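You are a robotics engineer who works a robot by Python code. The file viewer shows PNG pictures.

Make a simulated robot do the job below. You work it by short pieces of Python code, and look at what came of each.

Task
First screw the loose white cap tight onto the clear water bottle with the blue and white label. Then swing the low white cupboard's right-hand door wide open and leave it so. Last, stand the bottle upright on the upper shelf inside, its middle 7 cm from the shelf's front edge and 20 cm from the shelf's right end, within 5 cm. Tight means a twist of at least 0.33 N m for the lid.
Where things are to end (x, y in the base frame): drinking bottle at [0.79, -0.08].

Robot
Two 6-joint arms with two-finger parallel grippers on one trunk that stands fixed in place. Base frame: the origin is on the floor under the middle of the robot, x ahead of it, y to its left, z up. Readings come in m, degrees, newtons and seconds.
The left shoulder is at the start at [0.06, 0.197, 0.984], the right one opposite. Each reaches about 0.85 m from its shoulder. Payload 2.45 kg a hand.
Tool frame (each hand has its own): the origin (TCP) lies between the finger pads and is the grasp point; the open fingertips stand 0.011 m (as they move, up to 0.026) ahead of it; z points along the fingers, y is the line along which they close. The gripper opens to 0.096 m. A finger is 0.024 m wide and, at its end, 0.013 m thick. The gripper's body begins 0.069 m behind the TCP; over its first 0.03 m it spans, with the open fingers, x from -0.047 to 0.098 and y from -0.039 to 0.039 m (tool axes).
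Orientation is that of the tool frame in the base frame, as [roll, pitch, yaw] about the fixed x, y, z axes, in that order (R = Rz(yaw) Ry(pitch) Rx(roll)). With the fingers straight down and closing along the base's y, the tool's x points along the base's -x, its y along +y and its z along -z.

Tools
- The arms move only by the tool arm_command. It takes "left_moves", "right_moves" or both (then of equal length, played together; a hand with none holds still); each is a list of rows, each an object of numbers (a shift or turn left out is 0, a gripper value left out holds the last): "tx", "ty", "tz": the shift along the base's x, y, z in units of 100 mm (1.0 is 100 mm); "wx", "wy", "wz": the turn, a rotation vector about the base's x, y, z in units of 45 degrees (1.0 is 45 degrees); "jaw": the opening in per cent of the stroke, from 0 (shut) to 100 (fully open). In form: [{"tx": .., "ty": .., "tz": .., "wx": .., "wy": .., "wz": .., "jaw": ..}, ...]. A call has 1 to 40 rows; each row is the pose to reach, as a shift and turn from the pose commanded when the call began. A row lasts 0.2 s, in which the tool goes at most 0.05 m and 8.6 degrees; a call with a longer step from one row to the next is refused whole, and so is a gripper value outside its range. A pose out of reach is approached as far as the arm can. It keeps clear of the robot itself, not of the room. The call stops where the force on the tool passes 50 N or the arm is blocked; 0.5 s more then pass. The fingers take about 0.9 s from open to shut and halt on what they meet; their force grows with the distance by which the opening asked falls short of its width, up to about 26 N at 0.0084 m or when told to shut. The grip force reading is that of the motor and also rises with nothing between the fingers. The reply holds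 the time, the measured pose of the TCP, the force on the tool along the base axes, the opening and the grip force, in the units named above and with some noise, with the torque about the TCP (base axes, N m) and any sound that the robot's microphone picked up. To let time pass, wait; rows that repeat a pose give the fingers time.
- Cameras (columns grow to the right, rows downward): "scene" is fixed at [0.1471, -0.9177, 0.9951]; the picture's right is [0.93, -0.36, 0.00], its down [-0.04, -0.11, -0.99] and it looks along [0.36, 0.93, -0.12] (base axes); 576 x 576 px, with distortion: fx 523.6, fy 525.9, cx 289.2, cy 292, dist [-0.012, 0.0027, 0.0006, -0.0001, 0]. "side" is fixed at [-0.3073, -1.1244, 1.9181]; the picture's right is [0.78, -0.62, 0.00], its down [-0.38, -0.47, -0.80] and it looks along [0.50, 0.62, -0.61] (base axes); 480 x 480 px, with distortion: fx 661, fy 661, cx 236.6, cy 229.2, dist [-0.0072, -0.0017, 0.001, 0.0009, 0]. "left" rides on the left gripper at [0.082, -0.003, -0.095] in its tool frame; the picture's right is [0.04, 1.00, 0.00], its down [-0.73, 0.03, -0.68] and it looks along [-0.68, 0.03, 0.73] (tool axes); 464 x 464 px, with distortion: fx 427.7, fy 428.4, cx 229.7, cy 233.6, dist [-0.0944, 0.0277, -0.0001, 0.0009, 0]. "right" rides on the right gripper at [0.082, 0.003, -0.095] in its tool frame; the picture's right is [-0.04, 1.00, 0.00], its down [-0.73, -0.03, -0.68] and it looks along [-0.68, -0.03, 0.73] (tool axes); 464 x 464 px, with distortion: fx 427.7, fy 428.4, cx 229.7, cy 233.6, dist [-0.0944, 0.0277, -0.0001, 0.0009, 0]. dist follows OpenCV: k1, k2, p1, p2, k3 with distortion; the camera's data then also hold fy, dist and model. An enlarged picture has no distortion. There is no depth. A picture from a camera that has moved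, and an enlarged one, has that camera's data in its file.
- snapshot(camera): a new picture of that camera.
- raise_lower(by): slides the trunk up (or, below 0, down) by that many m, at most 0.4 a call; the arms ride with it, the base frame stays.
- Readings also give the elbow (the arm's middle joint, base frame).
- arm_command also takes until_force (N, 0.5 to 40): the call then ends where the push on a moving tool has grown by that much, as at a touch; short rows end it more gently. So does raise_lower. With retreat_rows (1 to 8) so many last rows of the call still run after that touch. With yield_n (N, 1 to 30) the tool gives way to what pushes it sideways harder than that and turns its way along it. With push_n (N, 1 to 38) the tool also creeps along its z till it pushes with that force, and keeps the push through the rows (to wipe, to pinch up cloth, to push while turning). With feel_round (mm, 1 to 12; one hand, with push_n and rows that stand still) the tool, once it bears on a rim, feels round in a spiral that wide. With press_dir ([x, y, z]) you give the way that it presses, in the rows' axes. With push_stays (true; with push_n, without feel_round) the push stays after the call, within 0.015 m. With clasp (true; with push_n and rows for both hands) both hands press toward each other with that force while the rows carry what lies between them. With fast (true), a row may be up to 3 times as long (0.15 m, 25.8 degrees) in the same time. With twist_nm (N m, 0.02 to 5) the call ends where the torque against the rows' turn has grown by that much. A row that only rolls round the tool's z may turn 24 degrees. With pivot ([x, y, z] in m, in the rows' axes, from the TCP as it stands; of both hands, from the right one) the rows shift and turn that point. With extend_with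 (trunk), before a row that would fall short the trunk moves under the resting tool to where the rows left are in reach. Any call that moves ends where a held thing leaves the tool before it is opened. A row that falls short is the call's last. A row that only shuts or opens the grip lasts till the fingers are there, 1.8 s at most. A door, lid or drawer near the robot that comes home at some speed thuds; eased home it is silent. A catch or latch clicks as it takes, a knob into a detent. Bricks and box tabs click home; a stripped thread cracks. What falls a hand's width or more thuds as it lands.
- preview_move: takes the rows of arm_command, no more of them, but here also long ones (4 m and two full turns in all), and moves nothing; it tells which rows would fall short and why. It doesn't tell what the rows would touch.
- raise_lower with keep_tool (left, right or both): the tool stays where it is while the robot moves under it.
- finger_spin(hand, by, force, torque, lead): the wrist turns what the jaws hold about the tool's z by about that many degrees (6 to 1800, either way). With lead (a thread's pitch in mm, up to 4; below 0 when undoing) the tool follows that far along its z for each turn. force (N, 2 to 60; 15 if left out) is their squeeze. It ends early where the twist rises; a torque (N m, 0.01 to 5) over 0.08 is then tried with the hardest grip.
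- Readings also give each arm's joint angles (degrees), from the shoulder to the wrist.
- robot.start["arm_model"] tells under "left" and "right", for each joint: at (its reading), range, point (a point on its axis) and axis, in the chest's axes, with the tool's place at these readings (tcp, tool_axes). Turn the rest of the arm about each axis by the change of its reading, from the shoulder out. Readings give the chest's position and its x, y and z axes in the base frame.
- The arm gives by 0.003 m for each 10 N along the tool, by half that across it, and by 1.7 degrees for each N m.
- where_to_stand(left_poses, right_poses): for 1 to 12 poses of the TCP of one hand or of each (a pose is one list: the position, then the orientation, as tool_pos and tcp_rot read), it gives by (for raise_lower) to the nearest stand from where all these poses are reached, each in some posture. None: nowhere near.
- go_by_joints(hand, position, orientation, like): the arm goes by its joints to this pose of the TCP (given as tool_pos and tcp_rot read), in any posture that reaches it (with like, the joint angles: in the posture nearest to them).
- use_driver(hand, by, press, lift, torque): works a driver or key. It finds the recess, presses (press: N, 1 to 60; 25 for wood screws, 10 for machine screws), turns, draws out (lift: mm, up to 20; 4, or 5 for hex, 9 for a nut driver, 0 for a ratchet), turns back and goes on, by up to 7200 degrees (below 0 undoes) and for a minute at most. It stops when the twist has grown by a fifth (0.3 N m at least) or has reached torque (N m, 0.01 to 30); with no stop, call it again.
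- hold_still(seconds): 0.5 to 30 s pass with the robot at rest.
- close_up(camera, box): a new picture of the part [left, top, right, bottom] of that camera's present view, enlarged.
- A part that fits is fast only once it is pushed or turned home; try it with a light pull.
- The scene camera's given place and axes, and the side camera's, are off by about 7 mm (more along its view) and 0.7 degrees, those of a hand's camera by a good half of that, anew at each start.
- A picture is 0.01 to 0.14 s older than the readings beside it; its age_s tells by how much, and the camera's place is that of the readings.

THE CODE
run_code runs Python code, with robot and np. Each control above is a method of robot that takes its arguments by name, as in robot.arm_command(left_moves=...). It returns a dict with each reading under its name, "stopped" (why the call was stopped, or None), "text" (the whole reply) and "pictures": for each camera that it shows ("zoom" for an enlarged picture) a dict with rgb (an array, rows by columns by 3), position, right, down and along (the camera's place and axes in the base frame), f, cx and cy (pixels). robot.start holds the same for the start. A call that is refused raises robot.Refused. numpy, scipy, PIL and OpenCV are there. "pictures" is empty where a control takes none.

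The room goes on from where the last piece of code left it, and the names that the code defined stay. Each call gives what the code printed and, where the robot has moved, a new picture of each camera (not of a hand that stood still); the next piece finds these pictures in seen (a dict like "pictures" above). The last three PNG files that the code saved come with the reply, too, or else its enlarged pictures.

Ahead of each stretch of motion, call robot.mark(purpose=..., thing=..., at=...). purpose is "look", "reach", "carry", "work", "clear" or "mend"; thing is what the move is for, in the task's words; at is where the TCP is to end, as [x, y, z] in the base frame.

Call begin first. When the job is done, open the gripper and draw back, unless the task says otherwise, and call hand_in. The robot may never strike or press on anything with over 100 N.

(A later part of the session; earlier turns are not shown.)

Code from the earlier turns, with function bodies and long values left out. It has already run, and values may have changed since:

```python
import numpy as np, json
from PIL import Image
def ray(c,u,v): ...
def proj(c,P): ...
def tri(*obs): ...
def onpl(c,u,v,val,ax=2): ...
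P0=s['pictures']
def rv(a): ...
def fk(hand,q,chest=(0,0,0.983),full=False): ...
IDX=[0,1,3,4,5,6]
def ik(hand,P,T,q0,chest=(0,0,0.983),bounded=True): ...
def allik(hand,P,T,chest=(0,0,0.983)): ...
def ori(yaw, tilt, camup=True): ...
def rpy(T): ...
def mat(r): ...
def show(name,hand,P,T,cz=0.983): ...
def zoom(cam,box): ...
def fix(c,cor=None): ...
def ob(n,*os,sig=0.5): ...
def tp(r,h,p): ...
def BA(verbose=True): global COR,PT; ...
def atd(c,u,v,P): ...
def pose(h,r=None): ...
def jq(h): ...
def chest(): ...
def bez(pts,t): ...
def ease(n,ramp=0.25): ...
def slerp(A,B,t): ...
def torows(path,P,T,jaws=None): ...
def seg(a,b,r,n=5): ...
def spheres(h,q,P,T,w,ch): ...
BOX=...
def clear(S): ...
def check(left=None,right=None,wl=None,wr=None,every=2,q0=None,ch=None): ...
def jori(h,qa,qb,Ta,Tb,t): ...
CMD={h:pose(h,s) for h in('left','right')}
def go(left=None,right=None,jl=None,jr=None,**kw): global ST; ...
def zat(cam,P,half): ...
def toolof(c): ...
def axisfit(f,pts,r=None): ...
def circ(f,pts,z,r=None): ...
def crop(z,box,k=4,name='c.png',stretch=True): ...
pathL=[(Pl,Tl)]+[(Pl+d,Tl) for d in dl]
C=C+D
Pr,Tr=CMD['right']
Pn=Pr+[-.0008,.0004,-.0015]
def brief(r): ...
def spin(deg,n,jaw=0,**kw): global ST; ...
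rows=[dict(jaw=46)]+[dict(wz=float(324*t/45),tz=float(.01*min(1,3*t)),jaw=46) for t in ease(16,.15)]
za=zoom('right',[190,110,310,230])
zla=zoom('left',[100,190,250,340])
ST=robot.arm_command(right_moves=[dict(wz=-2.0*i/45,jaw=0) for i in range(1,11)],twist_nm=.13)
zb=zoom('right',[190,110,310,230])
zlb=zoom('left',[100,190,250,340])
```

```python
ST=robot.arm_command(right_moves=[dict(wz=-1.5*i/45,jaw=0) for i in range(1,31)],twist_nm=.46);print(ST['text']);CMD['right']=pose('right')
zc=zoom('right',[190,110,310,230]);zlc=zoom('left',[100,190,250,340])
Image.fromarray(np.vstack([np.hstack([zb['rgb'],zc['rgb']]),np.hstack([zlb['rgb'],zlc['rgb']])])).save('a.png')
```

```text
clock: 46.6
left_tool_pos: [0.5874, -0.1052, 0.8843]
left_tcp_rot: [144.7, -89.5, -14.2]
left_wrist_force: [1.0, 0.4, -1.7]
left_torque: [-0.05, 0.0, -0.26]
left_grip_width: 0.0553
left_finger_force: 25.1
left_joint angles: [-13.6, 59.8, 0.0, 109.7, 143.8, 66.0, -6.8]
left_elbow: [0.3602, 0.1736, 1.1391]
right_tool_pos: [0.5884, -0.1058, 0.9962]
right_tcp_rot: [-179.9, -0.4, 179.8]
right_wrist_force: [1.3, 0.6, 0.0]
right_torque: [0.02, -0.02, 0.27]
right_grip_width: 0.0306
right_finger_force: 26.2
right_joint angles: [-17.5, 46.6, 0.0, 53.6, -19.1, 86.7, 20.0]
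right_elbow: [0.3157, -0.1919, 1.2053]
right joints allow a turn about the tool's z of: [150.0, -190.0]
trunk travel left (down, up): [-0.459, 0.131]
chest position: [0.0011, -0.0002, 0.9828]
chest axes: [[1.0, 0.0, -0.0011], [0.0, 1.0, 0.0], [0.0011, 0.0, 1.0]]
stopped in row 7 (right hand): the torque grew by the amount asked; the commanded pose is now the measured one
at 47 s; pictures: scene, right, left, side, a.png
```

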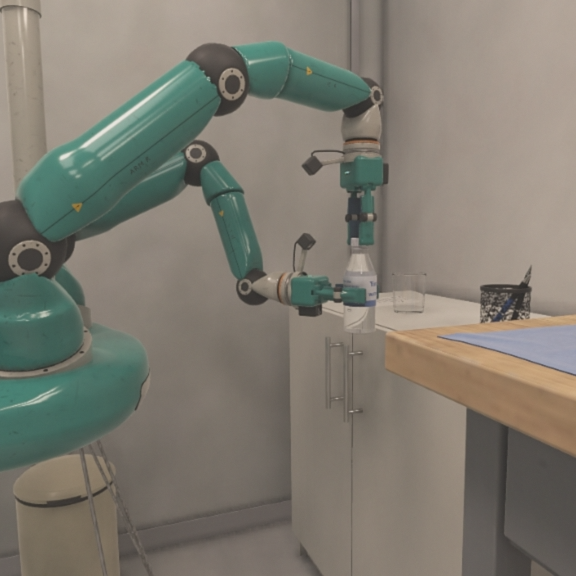

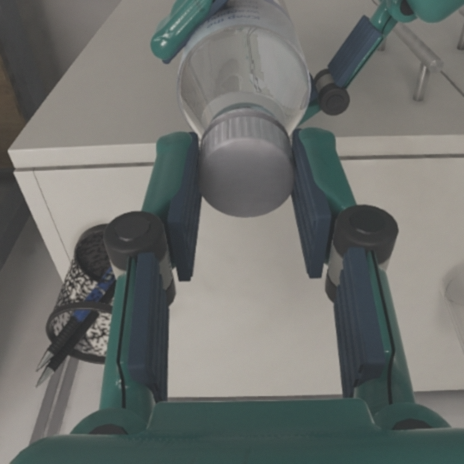

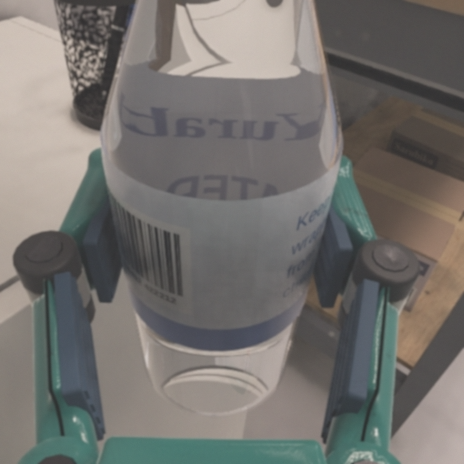

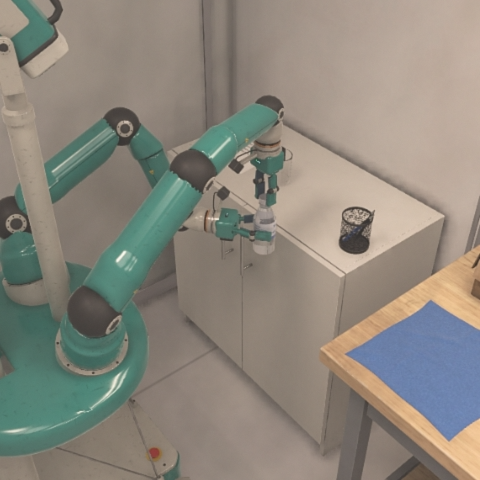

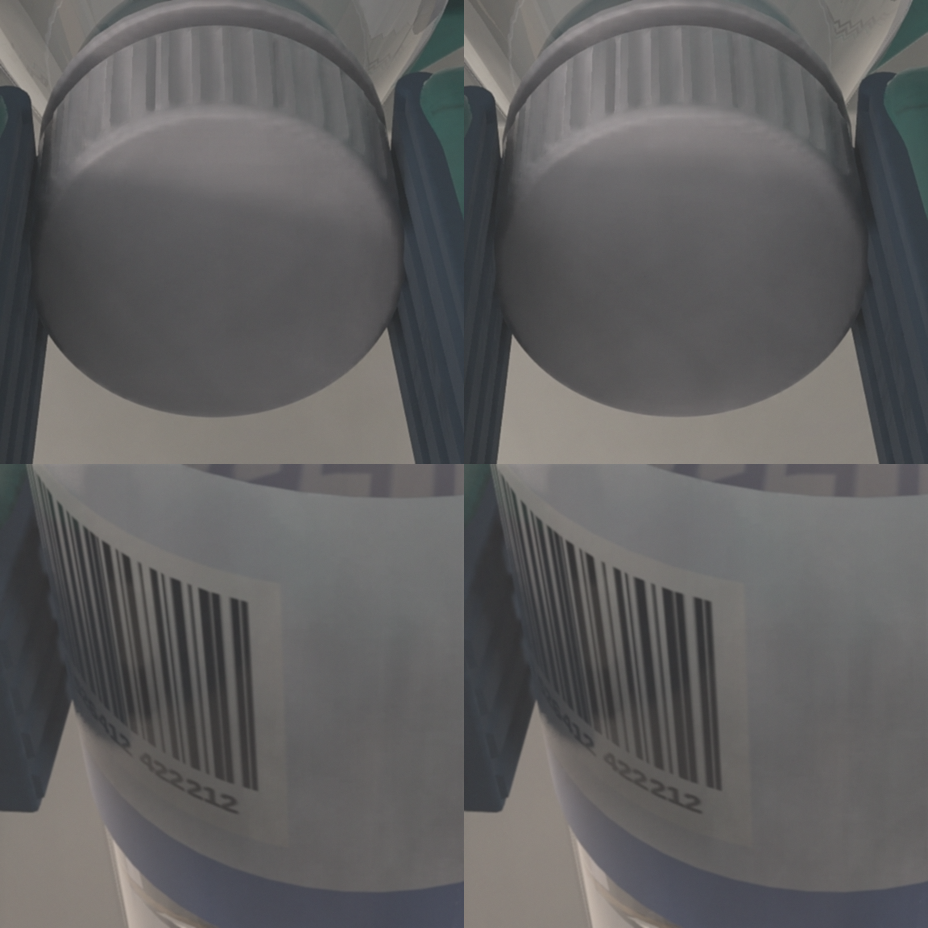

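```python
ST=robot.arm_command(right_moves=[dict(wz=-.75*i/45,jaw=0) for i in (1,2)]);print(ST['text']);CMD['right']=pose('right')
z30=zat('scene',C,48)
```

```text
clock: 47.3
left_tool_pos: [0.5871, -0.1053, 0.8843]
left_tcp_rot: [137.2, -89.5, -7.2]
left_wrist_force: [-0.7, 1.7, -2.0]
left_torque: [-0.04, 0.0, -0.49]
left_grip_width: 0.0553
left_finger_force: 25.1
left_joint angles: [-13.5, 59.9, 0.0, 109.6, 143.2, 65.9, -6.5]
left_elbow: [0.3582, 0.1773, 1.1392]
right_tool_pos: [0.5882, -0.1058, 0.9961]
right_tcp_rot: [-179.6, -0.6, 178.9]
right_wrist_force: [-0.5, -0.5, 0.7]
right_torque: [-0.05, -0.01, 0.45]
right_grip_width: 0.0313
right_finger_force: 26.1
right_joint angles: [-17.6, 46.8, 0.0, 53.3, -19.3, 87.0, 21.0]
right_elbow: [0.3151, -0.1902, 1.201]
right joints allow a turn about the tool's z of: [150.0, -190.0]
trunk travel left (down, up): [-0.459, 0.131]
chest position: [0.0011, -0.0002, 0.9828]
chest axes: [[1.0, 0.0, -0.0011], [0.0, 1.0, 0.0], [0.0011, 0.0, 1.0]]
at 47 s; pictures: scene, left, side, 120_zoom.png
```

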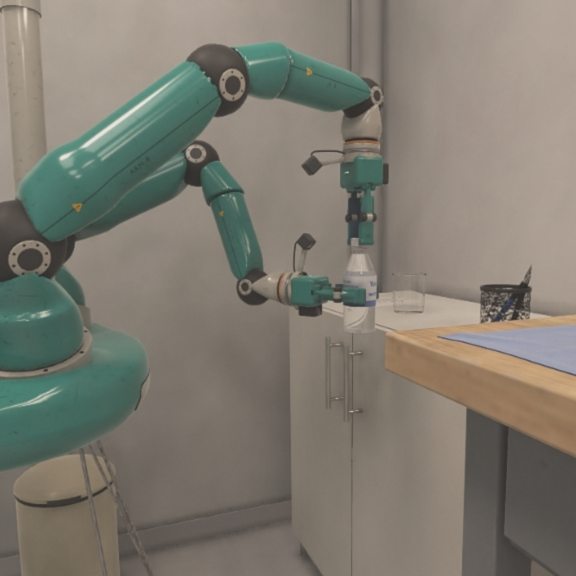

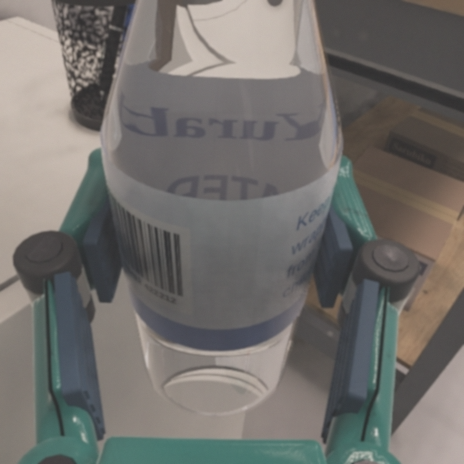

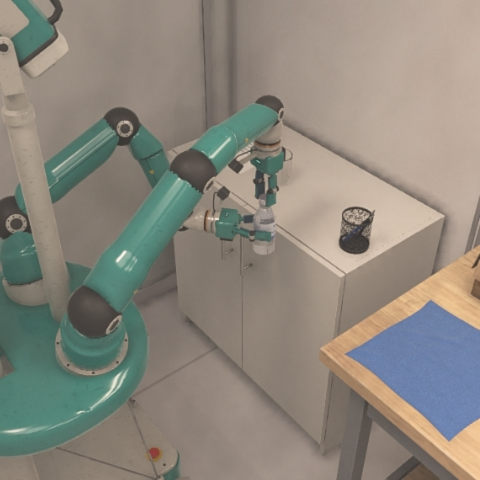

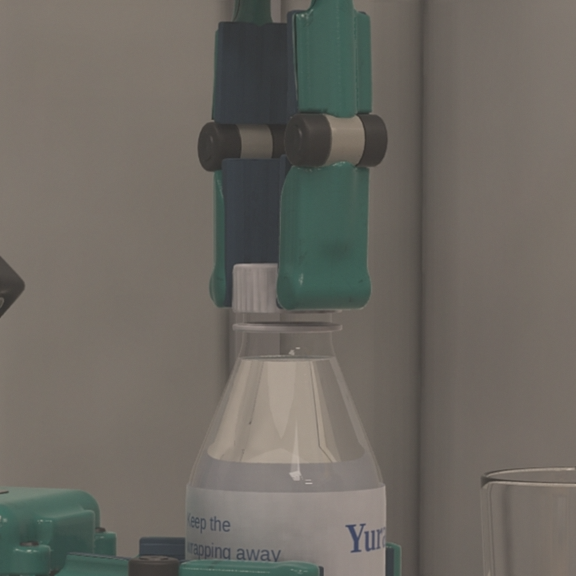

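```python
fs=fix(P0['scene']);fd=fix(P0['side']);fr=fix(P0['right'])
print('wall',onpl(fs,200,541,0),onpl(fs,285,521,0),onpl(fd,150,300,0))
print('table edge',onpl(fr,131,384,.9),onpl(fr,0,35,.9),onpl(fd,322,348,.9),onpl(fd,470,470,.9),onpl(fd,478,249,.9))
print('leg',tri((fs,466,410),(fd,352,388)))
HG=np.array([.688,-.296]);HB=np.array([.6437,.0505])
def doorpose(a,tilt,off,z=.70,dep=.008,lag=0):
    T=ori(off+a-lag,tilt,False);R=rv([0,0,np.radians(a)])[:2,:2]
    return np.r_[HG+R@(HB-HG),z]-T[:,2]*dep,T
def doorclear(S,a):
    R=rv([0,0,-np.radians(a)])[:2,:2];Q=S.copy();Q[:,:2]=(S[:,:2]-HG)@R.T+HG
    lo,hi=np.array([.681,-.3,.08]),np.array([.699,.095,.80])
    return (np.linalg.norm(np.maximum(0,np.maximum(lo-Q[:,:3],Q[:,:3]-hi)),axis=1)-Q[:,3]).min()
for tilt,off in((30,-15),(35,-20),(45,-15)):
    print(tilt,off);q=np.array([-30,60,0,100,-30,40,30.])
    for a in(0,20,40,50,60,70,80,90,100,105):
        P,T=doorpose(a,tilt,off);q,e=ik('right',P,T,q);S=spheres('right',q,P,T,.04 if a==0 else .012,chest());c=clear(S)
        print('  ',a,P,np.round(q[IDX]),'%.3f'%e,'table %.3f leg %.3f door %.3f'%(c['table'],c['leg'],doorclear(S,a)),'cam',P+T@[.086,0,-.099])
```

```text
wall [0.434 0.678 0.   ] [0.733 0.687 0.   ] [ 0.664  0.684 -0.   ]
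table edge [ 1.097 -0.506  0.9  ] [ 0.454 -0.497  0.9  ] [ 0.405 -0.504  0.9  ] [ 0.407 -0.861  0.9  ] [ 0.926 -0.51   0.9  ]
leg (array([ 0.418, -0.59 ,  0.849]), [0.0052, 0.0052])
30 -15
   0 [0.64  0.052 0.707] [-26.  77.  68. -68.  39.  93.] 0.000 table 0.372 leg 0.432 door 0.014 cam [0.52  0.084 0.75 ]
   20 [0.524 0.014 0.707] [ -24.   62.  110. -117.   29.  129.] 0.000 table 0.370 leg 0.433 door 0.018 cam [0.4   0.003 0.75 ]
   40 [ 0.428 -0.061  0.707] [ -12.   52.  137. -162.   37.  145.] 0.000 table 0.326 leg 0.382 door 0.018 cam [ 0.315 -0.113  0.75 ]
   50 [ 0.391 -0.11   0.707] [  -5.   47.  144. -164.   34.  131.] 0.106 table 0.294 leg 0.344 door 0.018 cam [ 0.289 -0.181  0.75 ]
   60 [ 0.363 -0.164  0.707] [   6.   41.  145. -164.   23.  111.] 0.200 table 0.240 leg 0.289 door 0.018 cam [ 0.275 -0.252  0.75 ]
   70 [ 0.345 -0.222  0.707] [  21.   35.  140. -164.    4.   86.] 0.228 table 0.179 leg 0.231 door 0.018 cam [ 0.274 -0.324  0.75 ]
   80 [ 0.337 -0.283  0.707] [  42.   34.  134. -116.  -15.    9.] 0.000 table 0.116 leg 0.171 door 0.018 cam [ 0.285 -0.395  0.75 ]
   90 [ 0.34  -0.344  0.707] [  47.   35.  121. -154.  -27.   34.] 0.000 table 0.057 leg 0.114 door 0.018 cam [ 0.308 -0.464  0.75 ]
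   100 [ 0.354 -0.404  0.707] [  50.   39.  106. -164.  -41.   32.] 0.043 table 0.012 leg 0.060 door 0.018 cam [ 0.343 -0.527  0.75 ]
   105 [ 0.365 -0.432  0.707] [  52.   41.   99. -164.  -47.   27.] 0.103 table -0.007 leg 0.032 door 0.018 cam [ 0.365 -0.556  0.75 ]
35 -20
   0 [0.639 0.052 0.707] [-28.  79.  68. -76.  43. 105.] 0.000 table 0.377 leg 0.437 door 0.012 cam [0.52  0.096 0.738]
   20 [0.523 0.014 0.707] [ -26.   63.  112. -123.   37.  141.] 0.000 table 0.374 leg 0.437 door 0.017 cam [0.396 0.014 0.738]
   40 [ 0.427 -0.061  0.707] [ -12.   55.  140. -164.   48.  152.] 0.000 table 0.328 leg 0.383 door 0.017 cam [ 0.307 -0.104  0.738]
   50 [ 0.39  -0.11   0.707] [  -7.   50.  147. -164.   46.  139.] 0.141 table 0.302 leg 0.350 door 0.017 cam [ 0.28  -0.173  0.738]
   60 [ 0.362 -0.164  0.707] [   4.   42.  147. -164.   30.  118.] 0.267 table 0.246 leg 0.294 door 0.017 cam [ 0.265 -0.246  0.738]
   70 [ 0.344 -0.223  0.707] [  20.   34.  141. -164.    7.   92.] 0.320 table 0.184 leg 0.236 door 0.017 cam [ 0.263 -0.32   0.738]
   80 [ 0.337 -0.283  0.707] [  46.   35.  135. -105.  -20.   -2.] 0.000 table 0.121 leg 0.175 door 0.017 cam [ 0.273 -0.394  0.738]
   90 [ 0.34  -0.345  0.707] [  50.   36.  121. -145.  -31.   26.] 0.000 table 0.065 leg 0.118 door 0.017 cam [ 0.296 -0.464  0.738]
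   100 [ 0.354 -0.404  0.707] [  52.   40.  104. -161.  -46.   33.] 0.000 table 0.022 leg 0.062 door 0.017 cam [ 0.332 -0.53   0.738]
   105 [ 0.364 -0.433  0.707] [  52.   43.   95. -164.  -53.   31.] 0.027 table 0.002 leg 0.035 door 0.017 cam [ 0.353 -0.56   0.738]
45 -15
   0 [0.638 0.052 0.706] [ -28.   79.   77. -100.   44.  125.] 0.000 table 0.379 leg 0.438 door 0.014 cam [0.512 0.086 0.715]
   20 [0.522 0.014 0.706] [ -25.   66.  118. -142.   49.  155.] 0.000 table 0.371 leg 0.433 door 0.017 cam [0.392 0.003 0.715]
   40 [ 0.426 -0.061  0.706] [ -15.   60.  143. -164.   62.  152.] 0.128 table 0.338 leg 0.390 door 0.017 cam [ 0.308 -0.117  0.715]
   50 [ 0.389 -0.11   0.706] [  -9.   53.  147. -164.   53.  139.] 0.301 table 0.288 leg 0.333 door 0.017 cam [ 0.282 -0.185  0.715]
   60 [ 0.362 -0.165  0.706] [   3.   41.  147. -164.   30.  116.] 0.445 table 0.227 leg 0.275 door 0.017 cam [ 0.269 -0.258  0.715]
   70 [ 0.344 -0.224  0.706] [ 44.  42. 141. -75. -31. -29.] 0.000 table 0.144 leg 0.206 door 0.017 cam [ 0.269 -0.331  0.715]
   80 [ 0.337 -0.285  0.706] [  51.   39.  129. -120.  -32.    4.] 0.000 table 0.105 leg 0.155 door 0.017 cam [ 0.281 -0.403  0.715]
   90 [ 0.34  -0.346  0.706] [  53.   41.  113. -147.  -44.   22.] 0.000 table 0.056 leg 0.101 door 0.017 cam [ 0.306 -0.472  0.715]
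   100 [ 0.354 -0.405  0.706] [  54.   46.   94. -160.  -60.   27.] 0.000 table 0.016 leg 0.050 door 0.017 cam [ 0.343 -0.536  0.715]
   105 [ 0.365 -0.434  0.706] [  54.   50.   83. -164.  -68.   28.] 0.006 table -0.008 leg 0.025 door 0.017 cam [ 0.365 -0.565  0.715]
at 47 s; pictures: none, as the robot has not moved
```

```python
print('base corner',[onpl(fd,180,462,z) for z in(.05,.15,.25)],[onpl(fd,135,400,z) for z in(.15,.25)],'torso',[onpl(fd,148,355,z) for z in(.74,.78)])
for dz in(-.2,-.3):
  for tilt,off,lag in((30,-5,40),(40,-5,40),(50,-5,40)):
    ch=chest()+[0,0,dz];print(dz,tilt,off,lag);q=np.array([-30,60,0,100,-30,40,30.])
    for a in(0,20,40,55,70,80,90,100):
        P,T=doorpose(a,tilt,off,lag=lag*a/100);q,e=ik('right',P,T,q,ch);S=spheres('right',q,P,T,.04 if a==0 else .012,ch);c=clear(S)
        print('  ',a,P,np.round(q[IDX]),'%.3f'%e,'table %.3f leg %.3f door %.3f'%(c['table'],c['leg'],doorclear(S,a)),'elbow',fk('right',q,ch,True)[2][3])
```

```text
base corner [array([ 0.31 , -0.052,  0.05 ]), array([ 0.277, -0.109,  0.15 ]), array([ 0.244, -0.166,  0.25 ])] [array([0.292, 0.172, 0.15 ]), array([0.258, 0.099, 0.25 ])] torso [array([ 0.184, -0.168,  0.74 ]), array([ 0.167, -0.2  ,  0.78 ])]
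-0.2 30 -5 40
   0 [0.64  0.051 0.707] [-31.  56.  71. -48.  47.  62.] 0.000 table 0.342 leg 0.392 door 0.019 elbow [ 0.314 -0.109  0.987]
   20 [0.524 0.014 0.707] [-32.  36. 109. -62.  32.  73.] 0.000 table 0.332 leg 0.391 door 0.018 elbow [ 0.25  -0.17   1.062]
   40 [ 0.428 -0.06   0.707] [-27.  17. 136. -76.  21.  74.] 0.000 table 0.319 leg 0.381 door 0.017 elbow [ 0.178 -0.247  1.096]
   55 [ 0.375 -0.135  0.707] [-13.   2. 147. -58.  12.  35.] 0.011 table 0.285 leg 0.334 door 0.016 elbow [ 0.109 -0.301  1.101]
   70 [ 0.344 -0.222  0.707] [ 13.  -7. 147.  14.  18. -67.] 0.017 table 0.209 leg 0.257 door 0.015 elbow [ 0.055 -0.312  1.101]
   80 [ 0.336 -0.282  0.707] [ 30.  -7. 141.  24.  30. -96.] 0.000 table 0.158 leg 0.204 door 0.014 elbow [ 0.057 -0.311  1.101]
   90 [ 0.339 -0.343  0.707] [  41.   -2.  130.   23.   41. -109.] 0.000 table 0.103 leg 0.149 door 0.013 elbow [ 0.08  -0.328  1.094]
   100 [ 0.352 -0.403  0.707] [  46.    6.  116.   20.   52. -116.] 0.000 table 0.050 leg 0.095 door 0.013 elbow [ 0.108 -0.358  1.077]
-0.2 40 -5 40
   0 [0.639 0.051 0.706] [-32.  53.  82. -69.  41.  83.] 0.000 table 0.344 leg 0.395 door 0.018 elbow [ 0.305 -0.111  1.   ]
   20 [0.523 0.014 0.706] [-34.  35. 117. -93.  31. 104.] 0.000 table 0.335 leg 0.394 door 0.018 elbow [ 0.244 -0.17   1.065]
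   40 [ 0.426 -0.061  0.706] [ -27.   16.  144. -123.   23.  120.] 0.000 table 0.317 leg 0.379 door 0.016 elbow [ 0.175 -0.25   1.096]
   55 [ 0.374 -0.136  0.706] [ -8.   2. 147. -57.   4.  30.] 0.134 table 0.271 leg 0.321 door 0.015 elbow [ 0.107 -0.305  1.1  ]
   70 [ 0.343 -0.222  0.706] [  23.   -6.  147.   48.   23. -108.] 0.092 table 0.190 leg 0.241 door 0.014 elbow [ 0.061 -0.313  1.1  ]
   80 [ 0.335 -0.283  0.706] [  39.   -5.  143.   47.   34. -125.] 0.000 table 0.158 leg 0.202 door 0.013 elbow [ 0.063 -0.315  1.1  ]
   90 [ 0.338 -0.344  0.706] [  48.    1.  131.   38.   47. -128.] 0.000 table 0.106 leg 0.149 door 0.013 elbow [ 0.087 -0.34   1.088]
   100 [ 0.352 -0.404  0.706] [  52.    9.  115.   31.   58. -128.] 0.000 table 0.060 leg 0.095 door 0.012 elbow [ 0.113 -0.373  1.067]
-0.2 50 -5 40
   0 [0.638 0.051 0.705] [-33.  53.  90. -93.  41. 107.] 0.000 table 0.347 leg 0.398 door 0.018 elbow [ 0.301 -0.109  1.003]
   20 [0.522 0.014 0.705] [ -34.   36.  124. -119.   38.  131.] 0.000 table 0.337 leg 0.396 door 0.017 elbow [ 0.246 -0.164  1.063]
   40 [ 0.426 -0.061  0.705] [ -26.   18.  147. -143.   31.  139.] 0.072 table 0.314 leg 0.376 door 0.016 elbow [ 0.185 -0.245  1.093]
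   55 [ 0.373 -0.136  0.705] [  -6.    2.  147. -164.    1.  135.] 0.256 table 0.266 leg 0.315 door 0.015 elbow [ 0.107 -0.307  1.099]
   70 [ 0.342 -0.223  0.705] [  34.   -2.  147. -114.  -34.   45.] 0.150 table 0.175 leg 0.225 door 0.014 elbow [ 0.079 -0.324  1.096]
   80 [ 0.335 -0.284  0.705] [  48.   -2.  145. -119.  -43.   34.] 0.000 table 0.162 leg 0.202 door 0.013 elbow [ 0.078 -0.331  1.093]
   90 [ 0.337 -0.345  0.705] [  55.    5.  130. -133.  -54.   38.] 0.000 table 0.113 leg 0.149 door 0.012 elbow [ 0.096 -0.359  1.077]
   100 [ 0.351 -0.405  0.705] [  58.   13.  113. -141.  -65.   42.] 0.000 table 0.073 leg 0.097 door 0.012 elbow [ 0.119 -0.393  1.052]
-0.3 30 -5 40
   0 [0.64  0.051 0.707] [-34.  52.  58. -40.  61.  51.] 0.000 table 0.344 leg 0.388 door 0.019 elbow [ 0.297 -0.109  0.907]
   20 [0.524 0.014 0.707] [-36.  28.  99. -44.  45.  54.] 0.000 table 0.316 leg 0.374 door 0.018 elbow [ 0.214 -0.187  0.984]
   40 [ 0.428 -0.06   0.707] [-33.   7. 125. -40.  35.  39.] 0.000 table 0.306 leg 0.366 door 0.017 elbow [ 0.123 -0.272  1.007]
   55 [ 0.375 -0.135  0.707] [-21.  -9. 135. -25.  33.   6.] 0.000 table 0.288 leg 0.334 door 0.016 elbow [ 0.042 -0.319  0.998]
   70 [ 0.344 -0.222  0.707] [  3. -19. 136.   1.  40. -45.] 0.000 table 0.213 leg 0.257 door 0.015 elbow [-0.015 -0.306  0.994]
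   80 [ 0.336 -0.282  0.707] [ 22. -18. 130.  12.  49. -75.] 0.000 table 0.158 leg 0.204 door 0.014 elbow [-0.003 -0.287  1.003]
   90 [ 0.339 -0.343  0.707] [ 35. -12. 120.  16.  59. -94.] 0.000 table 0.103 leg 0.149 door 0.013 elbow [ 0.034 -0.295  1.005]
   100 [ 0.352 -0.403  0.707] [  42.   -2.  106.   16.   68. -105.] 0.000 table 0.050 leg 0.095 door 0.013 elbow [ 0.076 -0.326  0.995]
-0.3 40 -5 40
   0 [0.639 0.051 0.706] [-35.  47.  72. -55.  50.  66.] 0.000 table 0.341 leg 0.387 door 0.018 elbow [ 0.28  -0.119  0.927]
   20 [0.523 0.014 0.706] [-38.  26. 109. -64.  37.  74.] 0.000 table 0.318 leg 0.377 door 0.018 elbow [ 0.2   -0.195  0.991]
   40 [ 0.426 -0.061  0.706] [-33.   3. 133. -63.  26.  61.] 0.000 table 0.308 leg 0.368 door 0.016 elbow [ 0.106 -0.283  1.007]
   55 [ 0.374 -0.136  0.706] [-18. -14. 143. -27.  20.   7.] 0.000 table 0.290 leg 0.331 door 0.015 elbow [ 0.016 -0.325  0.993]
   70 [ 0.343 -0.222  0.706] [ 13. -22. 141.  22.  34. -71.] 0.000 table 0.213 leg 0.255 door 0.014 elbow [-0.032 -0.289  0.995]
   80 [ 0.335 -0.283  0.706] [ 32. -19. 133.  30.  49. -96.] 0.000 table 0.158 leg 0.202 door 0.013 elbow [-0.002 -0.274  1.006]
   90 [ 0.338 -0.344  0.706] [  43.  -11.  121.   29.   61. -109.] 0.000 table 0.106 leg 0.149 door 0.013 elbow [ 0.041 -0.295  1.006]
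   100 [ 0.352 -0.404  0.706] [  49.   -0.  106.   27.   72. -116.] 0.000 table 0.060 leg 0.095 door 0.012 elbow [ 0.082 -0.335  0.991]
-0.3 50 -5 40
   0 [0.638 0.051 0.705] [-37.  45.  83. -75.  45.  86.] 0.000 table 0.341 leg 0.389 door 0.018 elbow [ 0.271 -0.123  0.936]
   20 [0.522 0.014 0.705] [-39.  24. 117. -91.  35. 101.] 0.000 table 0.321 leg 0.379 door 0.017 elbow [ 0.194 -0.196  0.993]
   40 [ 0.426 -0.061  0.705] [ -33.    2.  142. -102.   23.  100.] 0.000 table 0.309 leg 0.369 door 0.016 elbow [ 0.098 -0.289  1.006]
   55 [ 0.373 -0.136  0.705] [-13. -16. 147. -16.   9.  -8.] 0.058 table 0.284 leg 0.330 door 0.015 elbow [ 0.003 -0.324  0.991]
   70 [ 0.342 -0.223  0.705] [  24.  -23.  146.   49.   36. -103.] 0.000 table 0.214 leg 0.254 door 0.014 elbow [-0.031 -0.27   1.   ]
   80 [ 0.335 -0.284  0.705] [  42.  -17.  136.   45.   54. -117.] 0.000 table 0.162 leg 0.202 door 0.013 elbow [ 0.011 -0.27   1.009]
   90 [ 0.337 -0.345  0.705] [  51.   -8.  123.   40.   66. -123.] 0.000 table 0.113 leg 0.149 door 0.012 elbow [ 0.053 -0.304  1.003]
   100 [ 0.351 -0.405  0.705] [  54.    3.  107.   36.   77. -125.] 0.000 table 0.073 leg 0.097 door 0.012 elbow [ 0.09  -0.35   0.983]
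at 47 s; pictures: none, as the robot has not moved
```

```python
CMD['left']=pathL[-1];Pl,Tl=CMD['left']
Pr=np.array([.5885,-.1058,.9958]);Tr=ori(-1.7,0,False);CMD['right']=(Pr,Tr)
TILT,OFF,LAG=32,-3,47
Ph,Th=doorpose(0,TILT,OFF,z=.695);Php=Ph+[-.05,.003,.035]
Pw=np.array([.52,.20,Pl[2]]);Tw=ori(-36,90)
N=17
Er=np.r_[0,ease(N-1,.35)];El=np.r_[0,0,0,0,ease(N-4,.35)]
Pe=Php+[0,0,.3]
pathR=[(bez([Pr,Pr+[0,0,.075],Pr+[0,-.01,.06],Pe+[0,-.05,.02],Pe],t),slerp(Tr,Th,t*t*(3-2*t)*t)) for t in Er]
pathL=[(bez([Pl,Pl+[-.06,.12,-.02],Pw],t),slerp(Tl,Tw,t)) for t in El]
q=check(pathL,pathR,wr=.05,every=1)
print([np.round((a[0]+a[1]@[0,0,.024])-(b[0]+[0,0,.1]),3).tolist() for a,b in zip(pathR,pathL)])
print(robot.preview_move(left_moves=torows(pathL,Pl,Tl),right_moves=torows(pathR,Pr,Tr))['text'])
for dz in(-.1,-.2,-.25,-.3):
    for h,(P,T) in(('left',pathL[-1]),('right',pathR[-1])): print(dz,h,{k:round(v,3) for k,v in clear(spheres(h,q[h],P+[0,0,dz],T,.055,chest()+[0,0,dz])).items()})
```

```text
0  l [ 0.59  -0.105  0.884] q[-14  61 110 146  67  -8]  cupboard:0.087 handles:0.135 r [ 0.589 -0.106  0.996] q[-17  46  54 -19  86  22]  cup:0.170 cupboard:0.190 arms:0.041
1  l [ 0.59  -0.105  0.884] q[-14  61 110 146  67  -8]  cupboard:0.087 handles:0.135 r [ 0.589 -0.106  0.999] q[-18  46  54 -19  86  22]  cup:0.171 cupboard:0.194 arms:0.042
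2  l [ 0.59  -0.105  0.884] q[-14  61 110 146  67  -8]  cupboard:0.087 handles:0.135 r [ 0.589 -0.106  1.008] q[-18  47  52 -19  88  21]  cup:0.174 cupboard:0.202 arms:0.044
3  l [ 0.59  -0.105  0.884] q[-14  61 110 146  67  -8]  cupboard:0.087 handles:0.135 r [ 0.589 -0.106  1.021] q[-18  47  49 -19  91  21]  cup:0.178 cupboard:0.213 arms:0.049
4  l [ 0.588 -0.101  0.884] q[-14  60 110 146  68  -8]  cupboard:0.088 handles:0.135 r [ 0.589 -0.105  1.033] q[-19  47  46 -19  93  20]  cup:0.183 cupboard:0.224 arms:0.059
5  l [ 0.582 -0.088  0.882] q[-12  59 113 145  69  -9]  cupboard:0.090 handles:0.133 r [ 0.589 -0.102  1.043] q[-20  47  44 -19  94  21]  cup:0.188 cupboard:0.234 arms:0.074
6  l [ 0.574 -0.069  0.879] q[-10  58 116 145  71 -11]  cupboard:0.093 handles:0.133 r [ 0.589 -0.096  1.05 ] q[-21  46  45 -20  93  22]  cup:0.193 cupboard:0.240 arms:0.092
7  l [ 0.564 -0.043  0.877] q[ -7  57 120 143  74 -13]  cupboard:0.099 handles:0.126 r [ 0.589 -0.086  1.053] q[-22  45  48 -21  90  23]  cup:0.198 cupboard:0.243 arms:0.111
8  l [ 0.555 -0.014  0.875] q[ -3  55 124 141  76 -14]  cupboard:0.105 handles:0.120 r [ 0.589 -0.072  1.055] q[-24  43  52 -22  86  26]  cup:0.205 cupboard:0.244 arms:0.127
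9  l [0.546 0.016 0.875] q[  1  53 127 138  77 -15]  cupboard:0.111 handles:0.117 r [ 0.589 -0.055  1.055] q[-26  42  56 -24  81  30]  cup:0.212 cupboard:0.244 arms:0.141
10  l [0.539 0.047 0.875] q[  6  51 130 134  78 -16]  cupboard:0.117 handles:0.119 r [ 0.589 -0.034  1.053] q[-28  41  61 -26  75  34]  cup:0.222 cupboard:0.242 arms:0.152
11  l [0.533 0.08  0.875] q[ 11  49 131 130  78 -16]  cupboard:0.123 handles:0.123 r [ 0.589 -0.011  1.051] q[-31  40  65 -30  70  39]  cup:0.234 cupboard:0.240 arms:0.154
12  l [0.528 0.114 0.877] q[ 17  47 132 126  77 -15]  handles:0.128 cupboard:0.129 r [0.589 0.011 1.047] q[-34  40  68 -34  65  45]  cupboard:0.237 cup:0.247 arms:0.154
13  l [0.524 0.147 0.879] q[ 22  45 132 121  76 -13]  handles:0.133 cupboard:0.134 r [0.589 0.03  1.044] q[-36  41  71 -38  62  50]  cupboard:0.233 glass:0.251 arms:0.154
14  l [0.522 0.175 0.882] q[ 26  43 132 118  76 -11]  cupboard:0.137 handles:0.142 r [0.589 0.044 1.04 ] q[-37  41  72 -41  59  54]  cupboard:0.230 glass:0.246 arms:0.155
15  l [0.52  0.193 0.884] q[ 29  41 131 115  75 -10]  cupboard:0.139 handles:0.150 r [0.589 0.051 1.038] q[-38  42  73 -42  58  56]  cupboard:0.228 glass:0.243 arms:0.157
16  l [0.52  0.2   0.884] q[ 30  41 131 114  75  -9]  cupboard:0.140 handles:0.154 r [0.589 0.054 1.037] q[-38  42  73 -43  58  57]  cupboard:0.227 glass:0.242 arms:0.157
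max step [0.035 4.468 5.617]
[[-0.002, -0.001, -0.013], [-0.002, -0.001, -0.009], [-0.002, -0.001, -0.0], [-0.002, -0.001, 0.012], [0.001, -0.004, 0.025], [0.007, -0.014, 0.037], [0.016, -0.027, 0.046], [0.027, -0.043, 0.052], [0.038, -0.058, 0.056], [0.047, -0.07, 0.057], [0.057, -0.081, 0.055], [0.065, -0.091, 0.053], [0.071, -0.103, 0.048], [0.077, -0.117, 0.043], [0.08, -0.132, 0.038], [0.082, -0.143, 0.033], [0.082, -0.147, 0.032]]
every row is in reach
-0.1 left {'cupboard': np.float64(0.115), 'table': np.float64(0.654), 'leg': np.float64(0.681), 'handles': np.float64(0.098), 'glass': np.float64(0.26), 'cup': np.float64(0.425)}
-0.1 right {'cupboard': np.float64(0.137), 'table': np.float64(0.372), 'leg': np.float64(0.431), 'handles': np.float64(0.159), 'glass': np.float64(0.206), 'cup': np.float64(0.257)}
-0.2 left {'cupboard': np.float64(0.115), 'table': np.float64(0.671), 'leg': np.float64(0.681), 'handles': np.float64(0.095), 'glass': np.float64(0.283), 'cup': np.float64(0.44)}
-0.2 right {'cupboard': np.float64(0.072), 'table': np.float64(0.353), 'leg': np.float64(0.407), 'handles': np.float64(0.065), 'glass': np.float64(0.204), 'cup': np.float64(0.257)}
-0.25 left {'cupboard': np.float64(0.115), 'table': np.float64(0.685), 'leg': np.float64(0.681), 'handles': np.float64(0.095), 'glass': np.float64(0.305), 'cup': np.float64(0.455)}
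-0.25 right {'cupboard': np.float64(0.067), 'table': np.float64(0.346), 'leg': np.float64(0.398), 'handles': np.float64(0.027), 'glass': np.float64(0.205), 'cup': np.float64(0.258)}
-0.3 left {'cupboard': np.float64(0.115), 'table': np.float64(0.702), 'leg': np.float64(0.681), 'handles': np.float64(0.095), 'glass': np.float64(0.334), 'cup': np.float64(0.475)}
-0.3 right {'cupboard': np.float64(0.067), 'table': np.float64(0.341), 'leg': np.float64(0.391), 'handles': np.float64(0.022), 'glass': np.float64(0.216), 'cup': np.float64(0.267)}
at 47 s; pictures: scene, side
```

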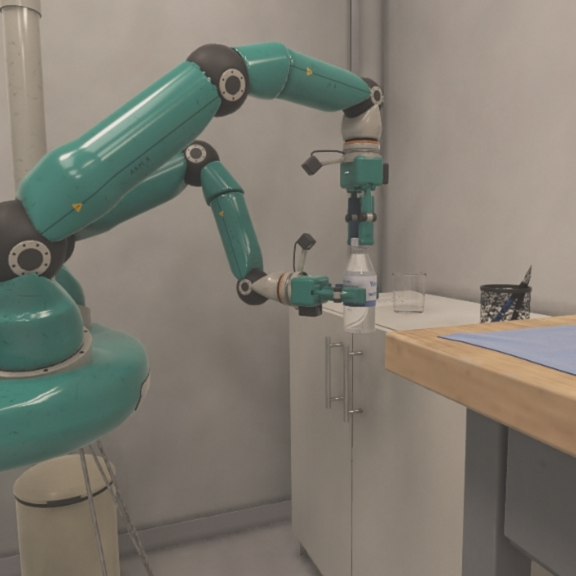

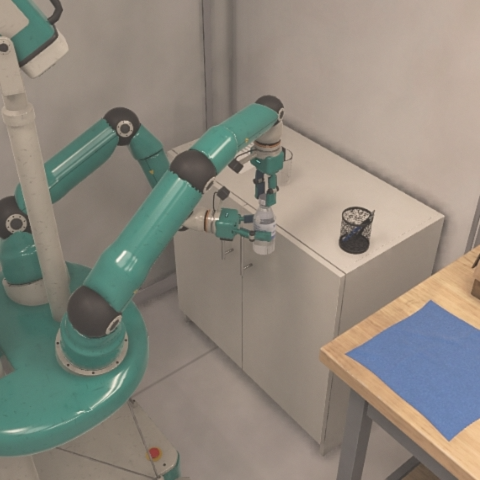

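```python
robot.mark(purpose='reach',thing="handle of the cupboard's right-hand door",at=Ph.tolist())
r=go(left=pathL,right=pathR,jl=[45]*N,jr=[52]*N)
if not r['stopped']:
    ST=robot.raise_lower(by=-.3);print(ST['text'])
    for h in CMD: CMD[h]=(CMD[h][0]+[0,0,-.3],CMD[h][1])
z33=zat('scene',[.63,.05,.70],60)
```

```text
clock: 51.6
left_tool_pos: [0.5186, 0.1997, 0.8842]
left_tcp_rot: [152.8, -89.5, -10.3]
left_wrist_force: [0.5, 0.0, -3.1]
left_torque: [0.02, 0.01, 0.02]
left_grip_width: 0.0553
left_finger_force: 25.5
left_joint angles: [30.1, 40.5, 0.0, 130.2, 111.9, 73.8, -7.1]
left_elbow: [0.2719, 0.3913, 1.1595]
right_tool_pos: [0.5909, 0.0529, 1.0348]
right_tcp_rot: [179.8, 31.4, 176.6]
right_wrist_force: [-0.3, -0.1, -0.2]
right_torque: [-0.04, -0.01, -0.01]
right_grip_width: 0.0506
right_finger_force: 0.1
right_joint angles: [-38.1, 42.1, 0.0, 72.2, -42.1, 58.7, 56.2]
right_elbow: [0.2574, -0.1305, 1.2487]
left joints allow a turn about the tool's z of: [160.0, -180.0]
right joints allow a turn about the tool's z of: [110.0, -220.0]
trunk travel left (down, up): [-0.459, 0.131]
chest position: [0.001, -0.0001, 0.9828]
chest axes: [[1.0, 0.0, -0.0009], [0.0, 1.0, -0.0001], [0.0009, 0.0001, 1.0]]
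clock: 55.7
left_tool_pos: [0.5185, 0.1993, 0.5831]
left_tcp_rot: [146.8, -89.5, -4.4]
left_wrist_force: [0.0, 0.3, -4.4]
left_torque: [-0.02, 0.0, 0.02]
left_grip_width: 0.0553
left_finger_force: 25.1
left_joint angles: [30.0, 40.4, 0.0, 130.1, 112.0, 73.8, -7.0]
left_elbow: [0.2696, 0.3916, 0.8599]
right_tool_pos: [0.5893, 0.0534, 0.7371]
right_tcp_rot: [179.8, 31.4, 176.6]
right_wrist_force: [0.1, -0.5, -0.1]
right_torque: [0.03, 0.01, -0.01]
right_grip_width: 0.0506
right_finger_force: 0.2
right_joint angles: [-38.2, 42.0, 0.0, 72.1, -42.0, 58.8, 56.1]
right_elbow: [0.2558, -0.1288, 0.9508]
trunk travel left (down, up): [-0.159, 0.431]
chest position: [0.0007, -0.0004, 0.6826]
chest axes: [[1.0, 0.0, -0.001], [0.0, 1.0, -0.0001], [0.001, 0.0001, 1.0]]
at 56 s; pictures: scene, right, left, side, 127_zoom.png
```

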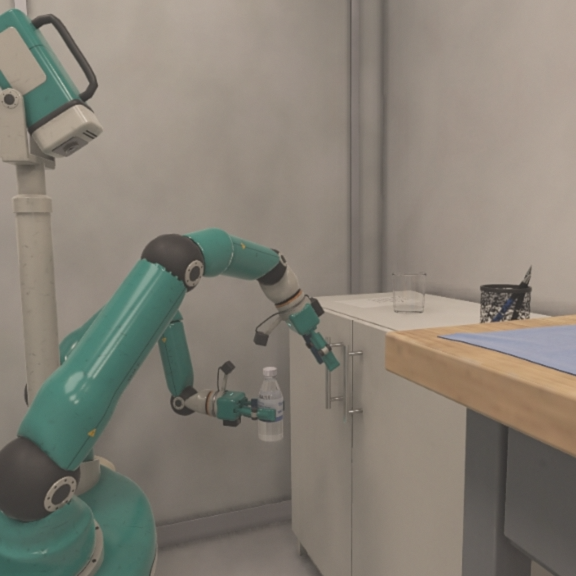

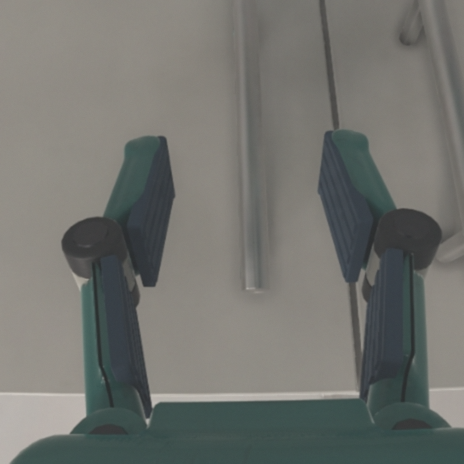

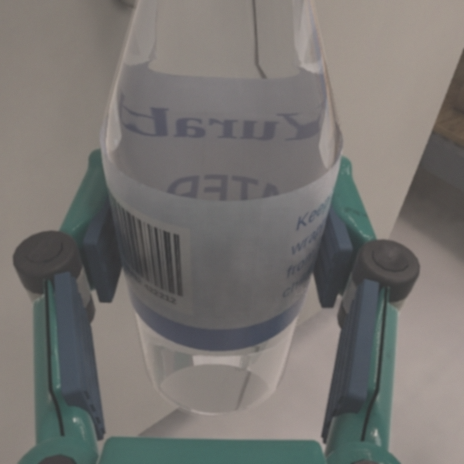

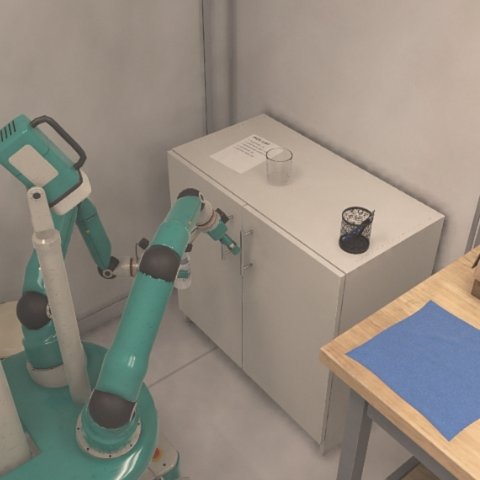

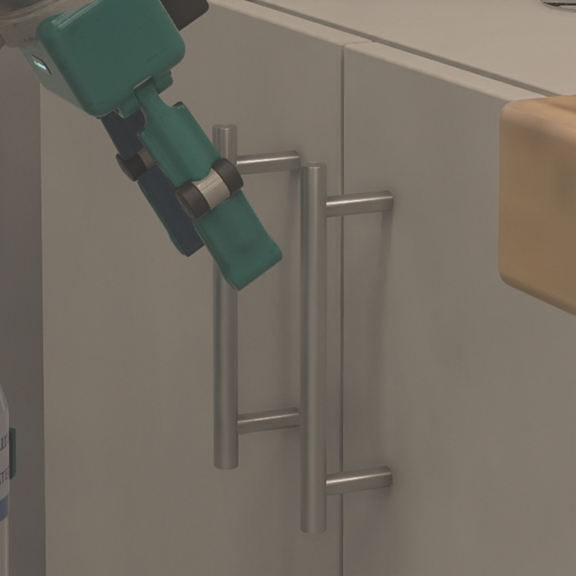

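```python
c=dict(seen['right']);c['name']='right';P,T=toolof(c);f=fix(c)
b=[onpl(f,u,v,.6437+P[0]-CMD['right'][0][0]) for u,v in((253,288),(248,150),(243,10))];print(b,P,CMD['right'][0])
dy=np.mean([x[1] for x in b])-P[1]+CMD['right'][0][1]-HB[1];print(dy)
dy=float(np.clip(dy,-.003,.003));HB=HB+[0,dy];HG=HG+[0,dy]
Ph,Th=doorpose(0,TILT,OFF,z=.695);Pr,Tr=CMD['right']
pr=[(Pr+(Ph-Pr)*t,Th) for t in ease(6,.4)]
r=go(right=pr+[pr[-1]],jr=[50,46,42,38,34,30,0])
z33=zat('scene',[.63,.05,.72],60)
def arc(a0,a1,n,ramp=.3): return [doorpose(a0+(a1-a0)*t,TILT,OFF,z=.695,lag=LAG*(a0+(a1-a0)*t)/100) for t in ease(n,ramp)]
BOX['handles']=([.634,.135,.585],[.68,.152,.757])
pr=arc(0,100,36);check(right=pr,every=3);print(robot.preview_move(right_moves=torows(pr,*CMD['right']))['text'])
```

```text
[array([1.392, 0.024, 0.644]), array([0.738, 0.048, 0.644]), array([0.611, 0.053, 0.644])] [0.59  0.053 0.738] [0.589 0.054 0.737]
-0.00834388564320223
clock: 58.2
left_tool_pos: [0.5182, 0.1998, 0.5836]
left_tcp_rot: [145.7, -89.4, -3.3]
left_wrist_force: [-0.4, -0.3, -3.7]
left_torque: [0.03, 0.03, -0.03]
left_grip_width: 0.0553
left_finger_force: 25.5
left_joint angles: [30.1, 40.5, 0.0, 130.2, 111.9, 73.8, -7.1]
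left_elbow: [0.2729, 0.3924, 0.8587]
right_tool_pos: [0.6387, 0.0529, 0.7008]
right_tcp_rot: [179.4, 31.7, 176.8]
right_wrist_force: [-0.4, 11.7, -0.4]
right_torque: [0.22, 0.03, 0.05]
right_grip_width: 0.0121
right_finger_force: 25.6
right_joint angles: [-33.9, 50.1, 0.0, 63.3, -41.5, 56.2, 51.8]
right_elbow: [0.2925, -0.1159, 0.9141]
right joints allow a turn about the tool's z of: [120.0, -220.0]
trunk travel left (down, up): [-0.159, 0.431]
chest position: [0.0016, 0.0009, 0.6831]
chest axes: [[1.0, 0.0, -0.0009], [0.0, 1.0, -0.0009], [0.0009, 0.0009, 1.0]]
0  r [0.638 0.048 0.702] q[-34  49  65 -42  56  52]  cupboard:0.020 handles:0.052 arms:0.153
3  r [0.615 0.044 0.702] q[-34  45  74 -44  52  54]  cupboard:0.043 handles:0.065 arms:0.159
6  r [0.571 0.031 0.702] q[-35  36  89 -46  47  56]  cupboard:0.087 handles:0.093 arms:0.148
9  r [0.515 0.006 0.702] q[-36  26 105 -48  41  57]  cupboard:0.142 handles:0.148 arms:0.153
12  r [ 0.462 -0.031  0.702] q[-35  14 119 -48  36  52]  cupboard:0.194 handles:0.213 arms:0.187
15  r [ 0.416 -0.077  0.702] q[-31   3 130 -43  32  40]  cupboard:0.239 handles:0.279 arms:0.239
18  r [ 0.379 -0.131  0.702] q[-22  -9 137 -30  30  15]  cupboard:0.275 table:0.294 arms:0.278
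21  r [ 0.353 -0.19   0.702] q[ -6 -18 139  -9  32 -24]  table:0.246 leg:0.287 arms:0.278
24  r [ 0.339 -0.254  0.702] q[ 15 -20 136  10  41 -63]  table:0.189 leg:0.233 arms:0.278
27  r [ 0.336 -0.317  0.702] q[ 32 -16 127  18  51 -88]  table:0.133 leg:0.178 arms:0.278
30  r [ 0.342 -0.369  0.702] q[ 41  -9 117  20  60 -99]  table:0.088 leg:0.131 arms:0.278
33  r [ 0.35  -0.4    0.702] q[  44   -4  110   20   64 -104]  table:0.063 leg:0.103 arms:0.278
35  r [ 0.352 -0.406  0.702] q[  44   -3  108   19   65 -105]  table:0.058 leg:0.098 arms:0.278
max step [ 0.022  1.882 13.888]
every row is in reach
at 58 s; pictures: scene, right, side, 131_zoom.png
```

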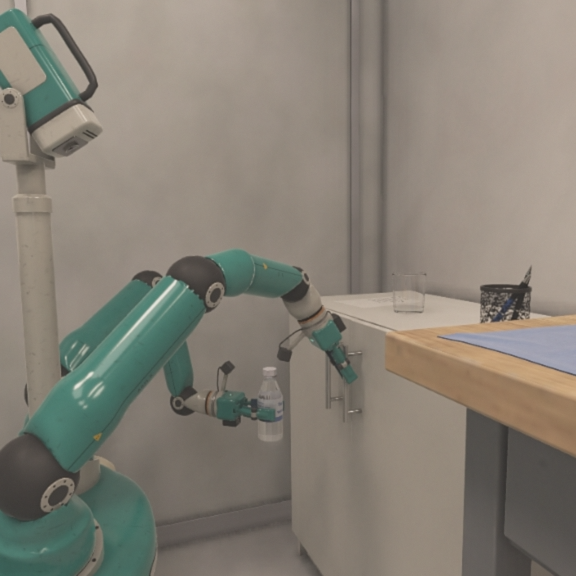

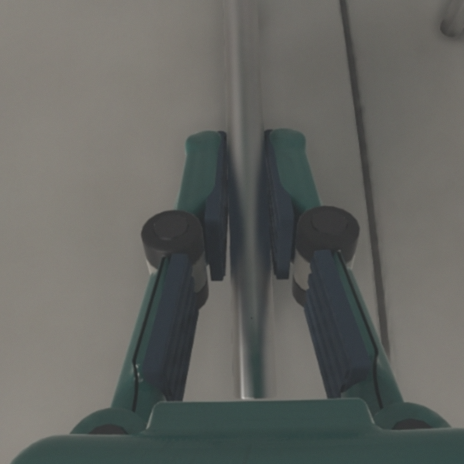

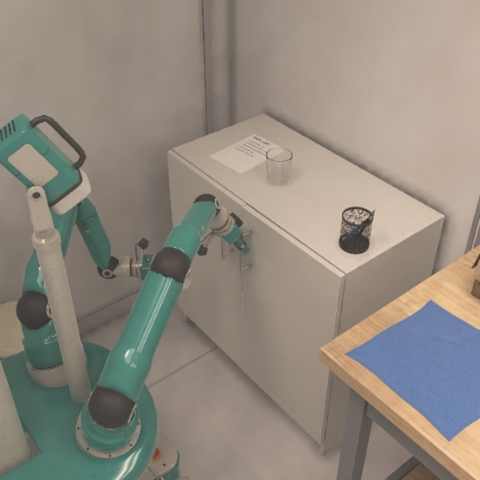

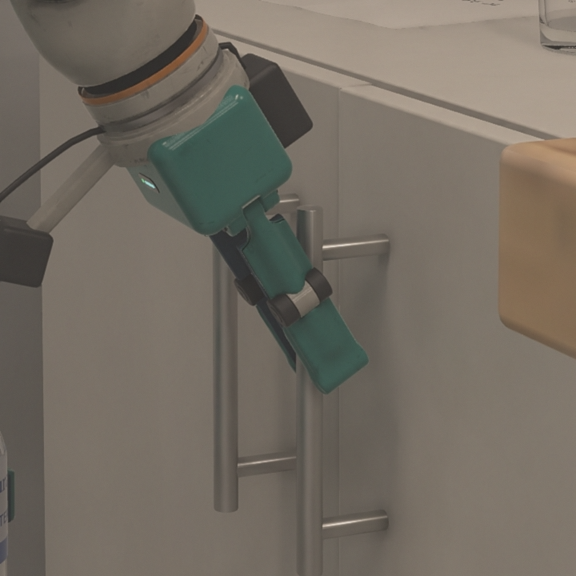

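```python
HB=np.array([.6437,.0527]);HG=np.array([.688,-.294])
robot.mark(purpose='work',thing="cupboard's right-hand door: swing it wide open",at=doorpose(100,TILT,OFF,z=.695,lag=LAG)[0].tolist())
pr=arc(0,35,16,.35)
r=go(right=pr,jr=[0]*len(pr))
def radial(a):
    u=rv([0,0,np.radians(a)])[:2,:2]@(HB-HG);u/=np.linalg.norm(u);F=np.array(ST['right_wrist_force'])[:2];e=(pose('right')[0]-CMD['right'][0])[:2]
    print('radial F',F@u,'tang F',F@[-u[1],u[0]],'radial err',e@u,'u',u)
radial(35)
z34=zat('side',[.69,-.29,.78],45)
```

```text
clock: 61.7
left_tool_pos: [0.5177, 0.1997, 0.584]
left_tcp_rot: [147.1, -89.6, -4.7]
left_wrist_force: [0.8, 0.7, -3.4]
left_torque: [-0.01, 0.02, 0.01]
left_grip_width: 0.0553
left_finger_force: 25.4
left_joint angles: [30.1, 40.5, 0.0, 130.2, 111.9, 73.8, -7.1]
left_elbow: [0.2729, 0.3924, 0.8587]
right_tool_pos: [0.4448, -0.0329, 0.701]
right_tcp_rot: [179.2, 31.3, -164.6]
right_wrist_force: [-8.7, 9.9, 0.6]
right_torque: [0.26, 0.14, 0.19]
right_grip_width: 0.0121
right_finger_force: 26.0
right_joint angles: [-35.1, 12.0, 0.0, 121.4, -45.6, 34.8, 49.7]
right_elbow: [0.1442, -0.2504, 1.0044]
right joints allow a turn about the tool's z of: [120.0, -220.0]
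trunk travel left (down, up): [-0.159, 0.431]
chest position: [0.0011, 0.0008, 0.6831]
chest axes: [[1.0, 0.0, 0.0], [0.0, 1.0, -0.0007], [0.0, 0.0007, 1.0]]
radial F 13.177629343170551 tang F -0.2237965460199838 radial err 0.005367275032534322 u [-0.673  0.74 ]
at 62 s; pictures: scene, right, side, 136_zoom.png
```

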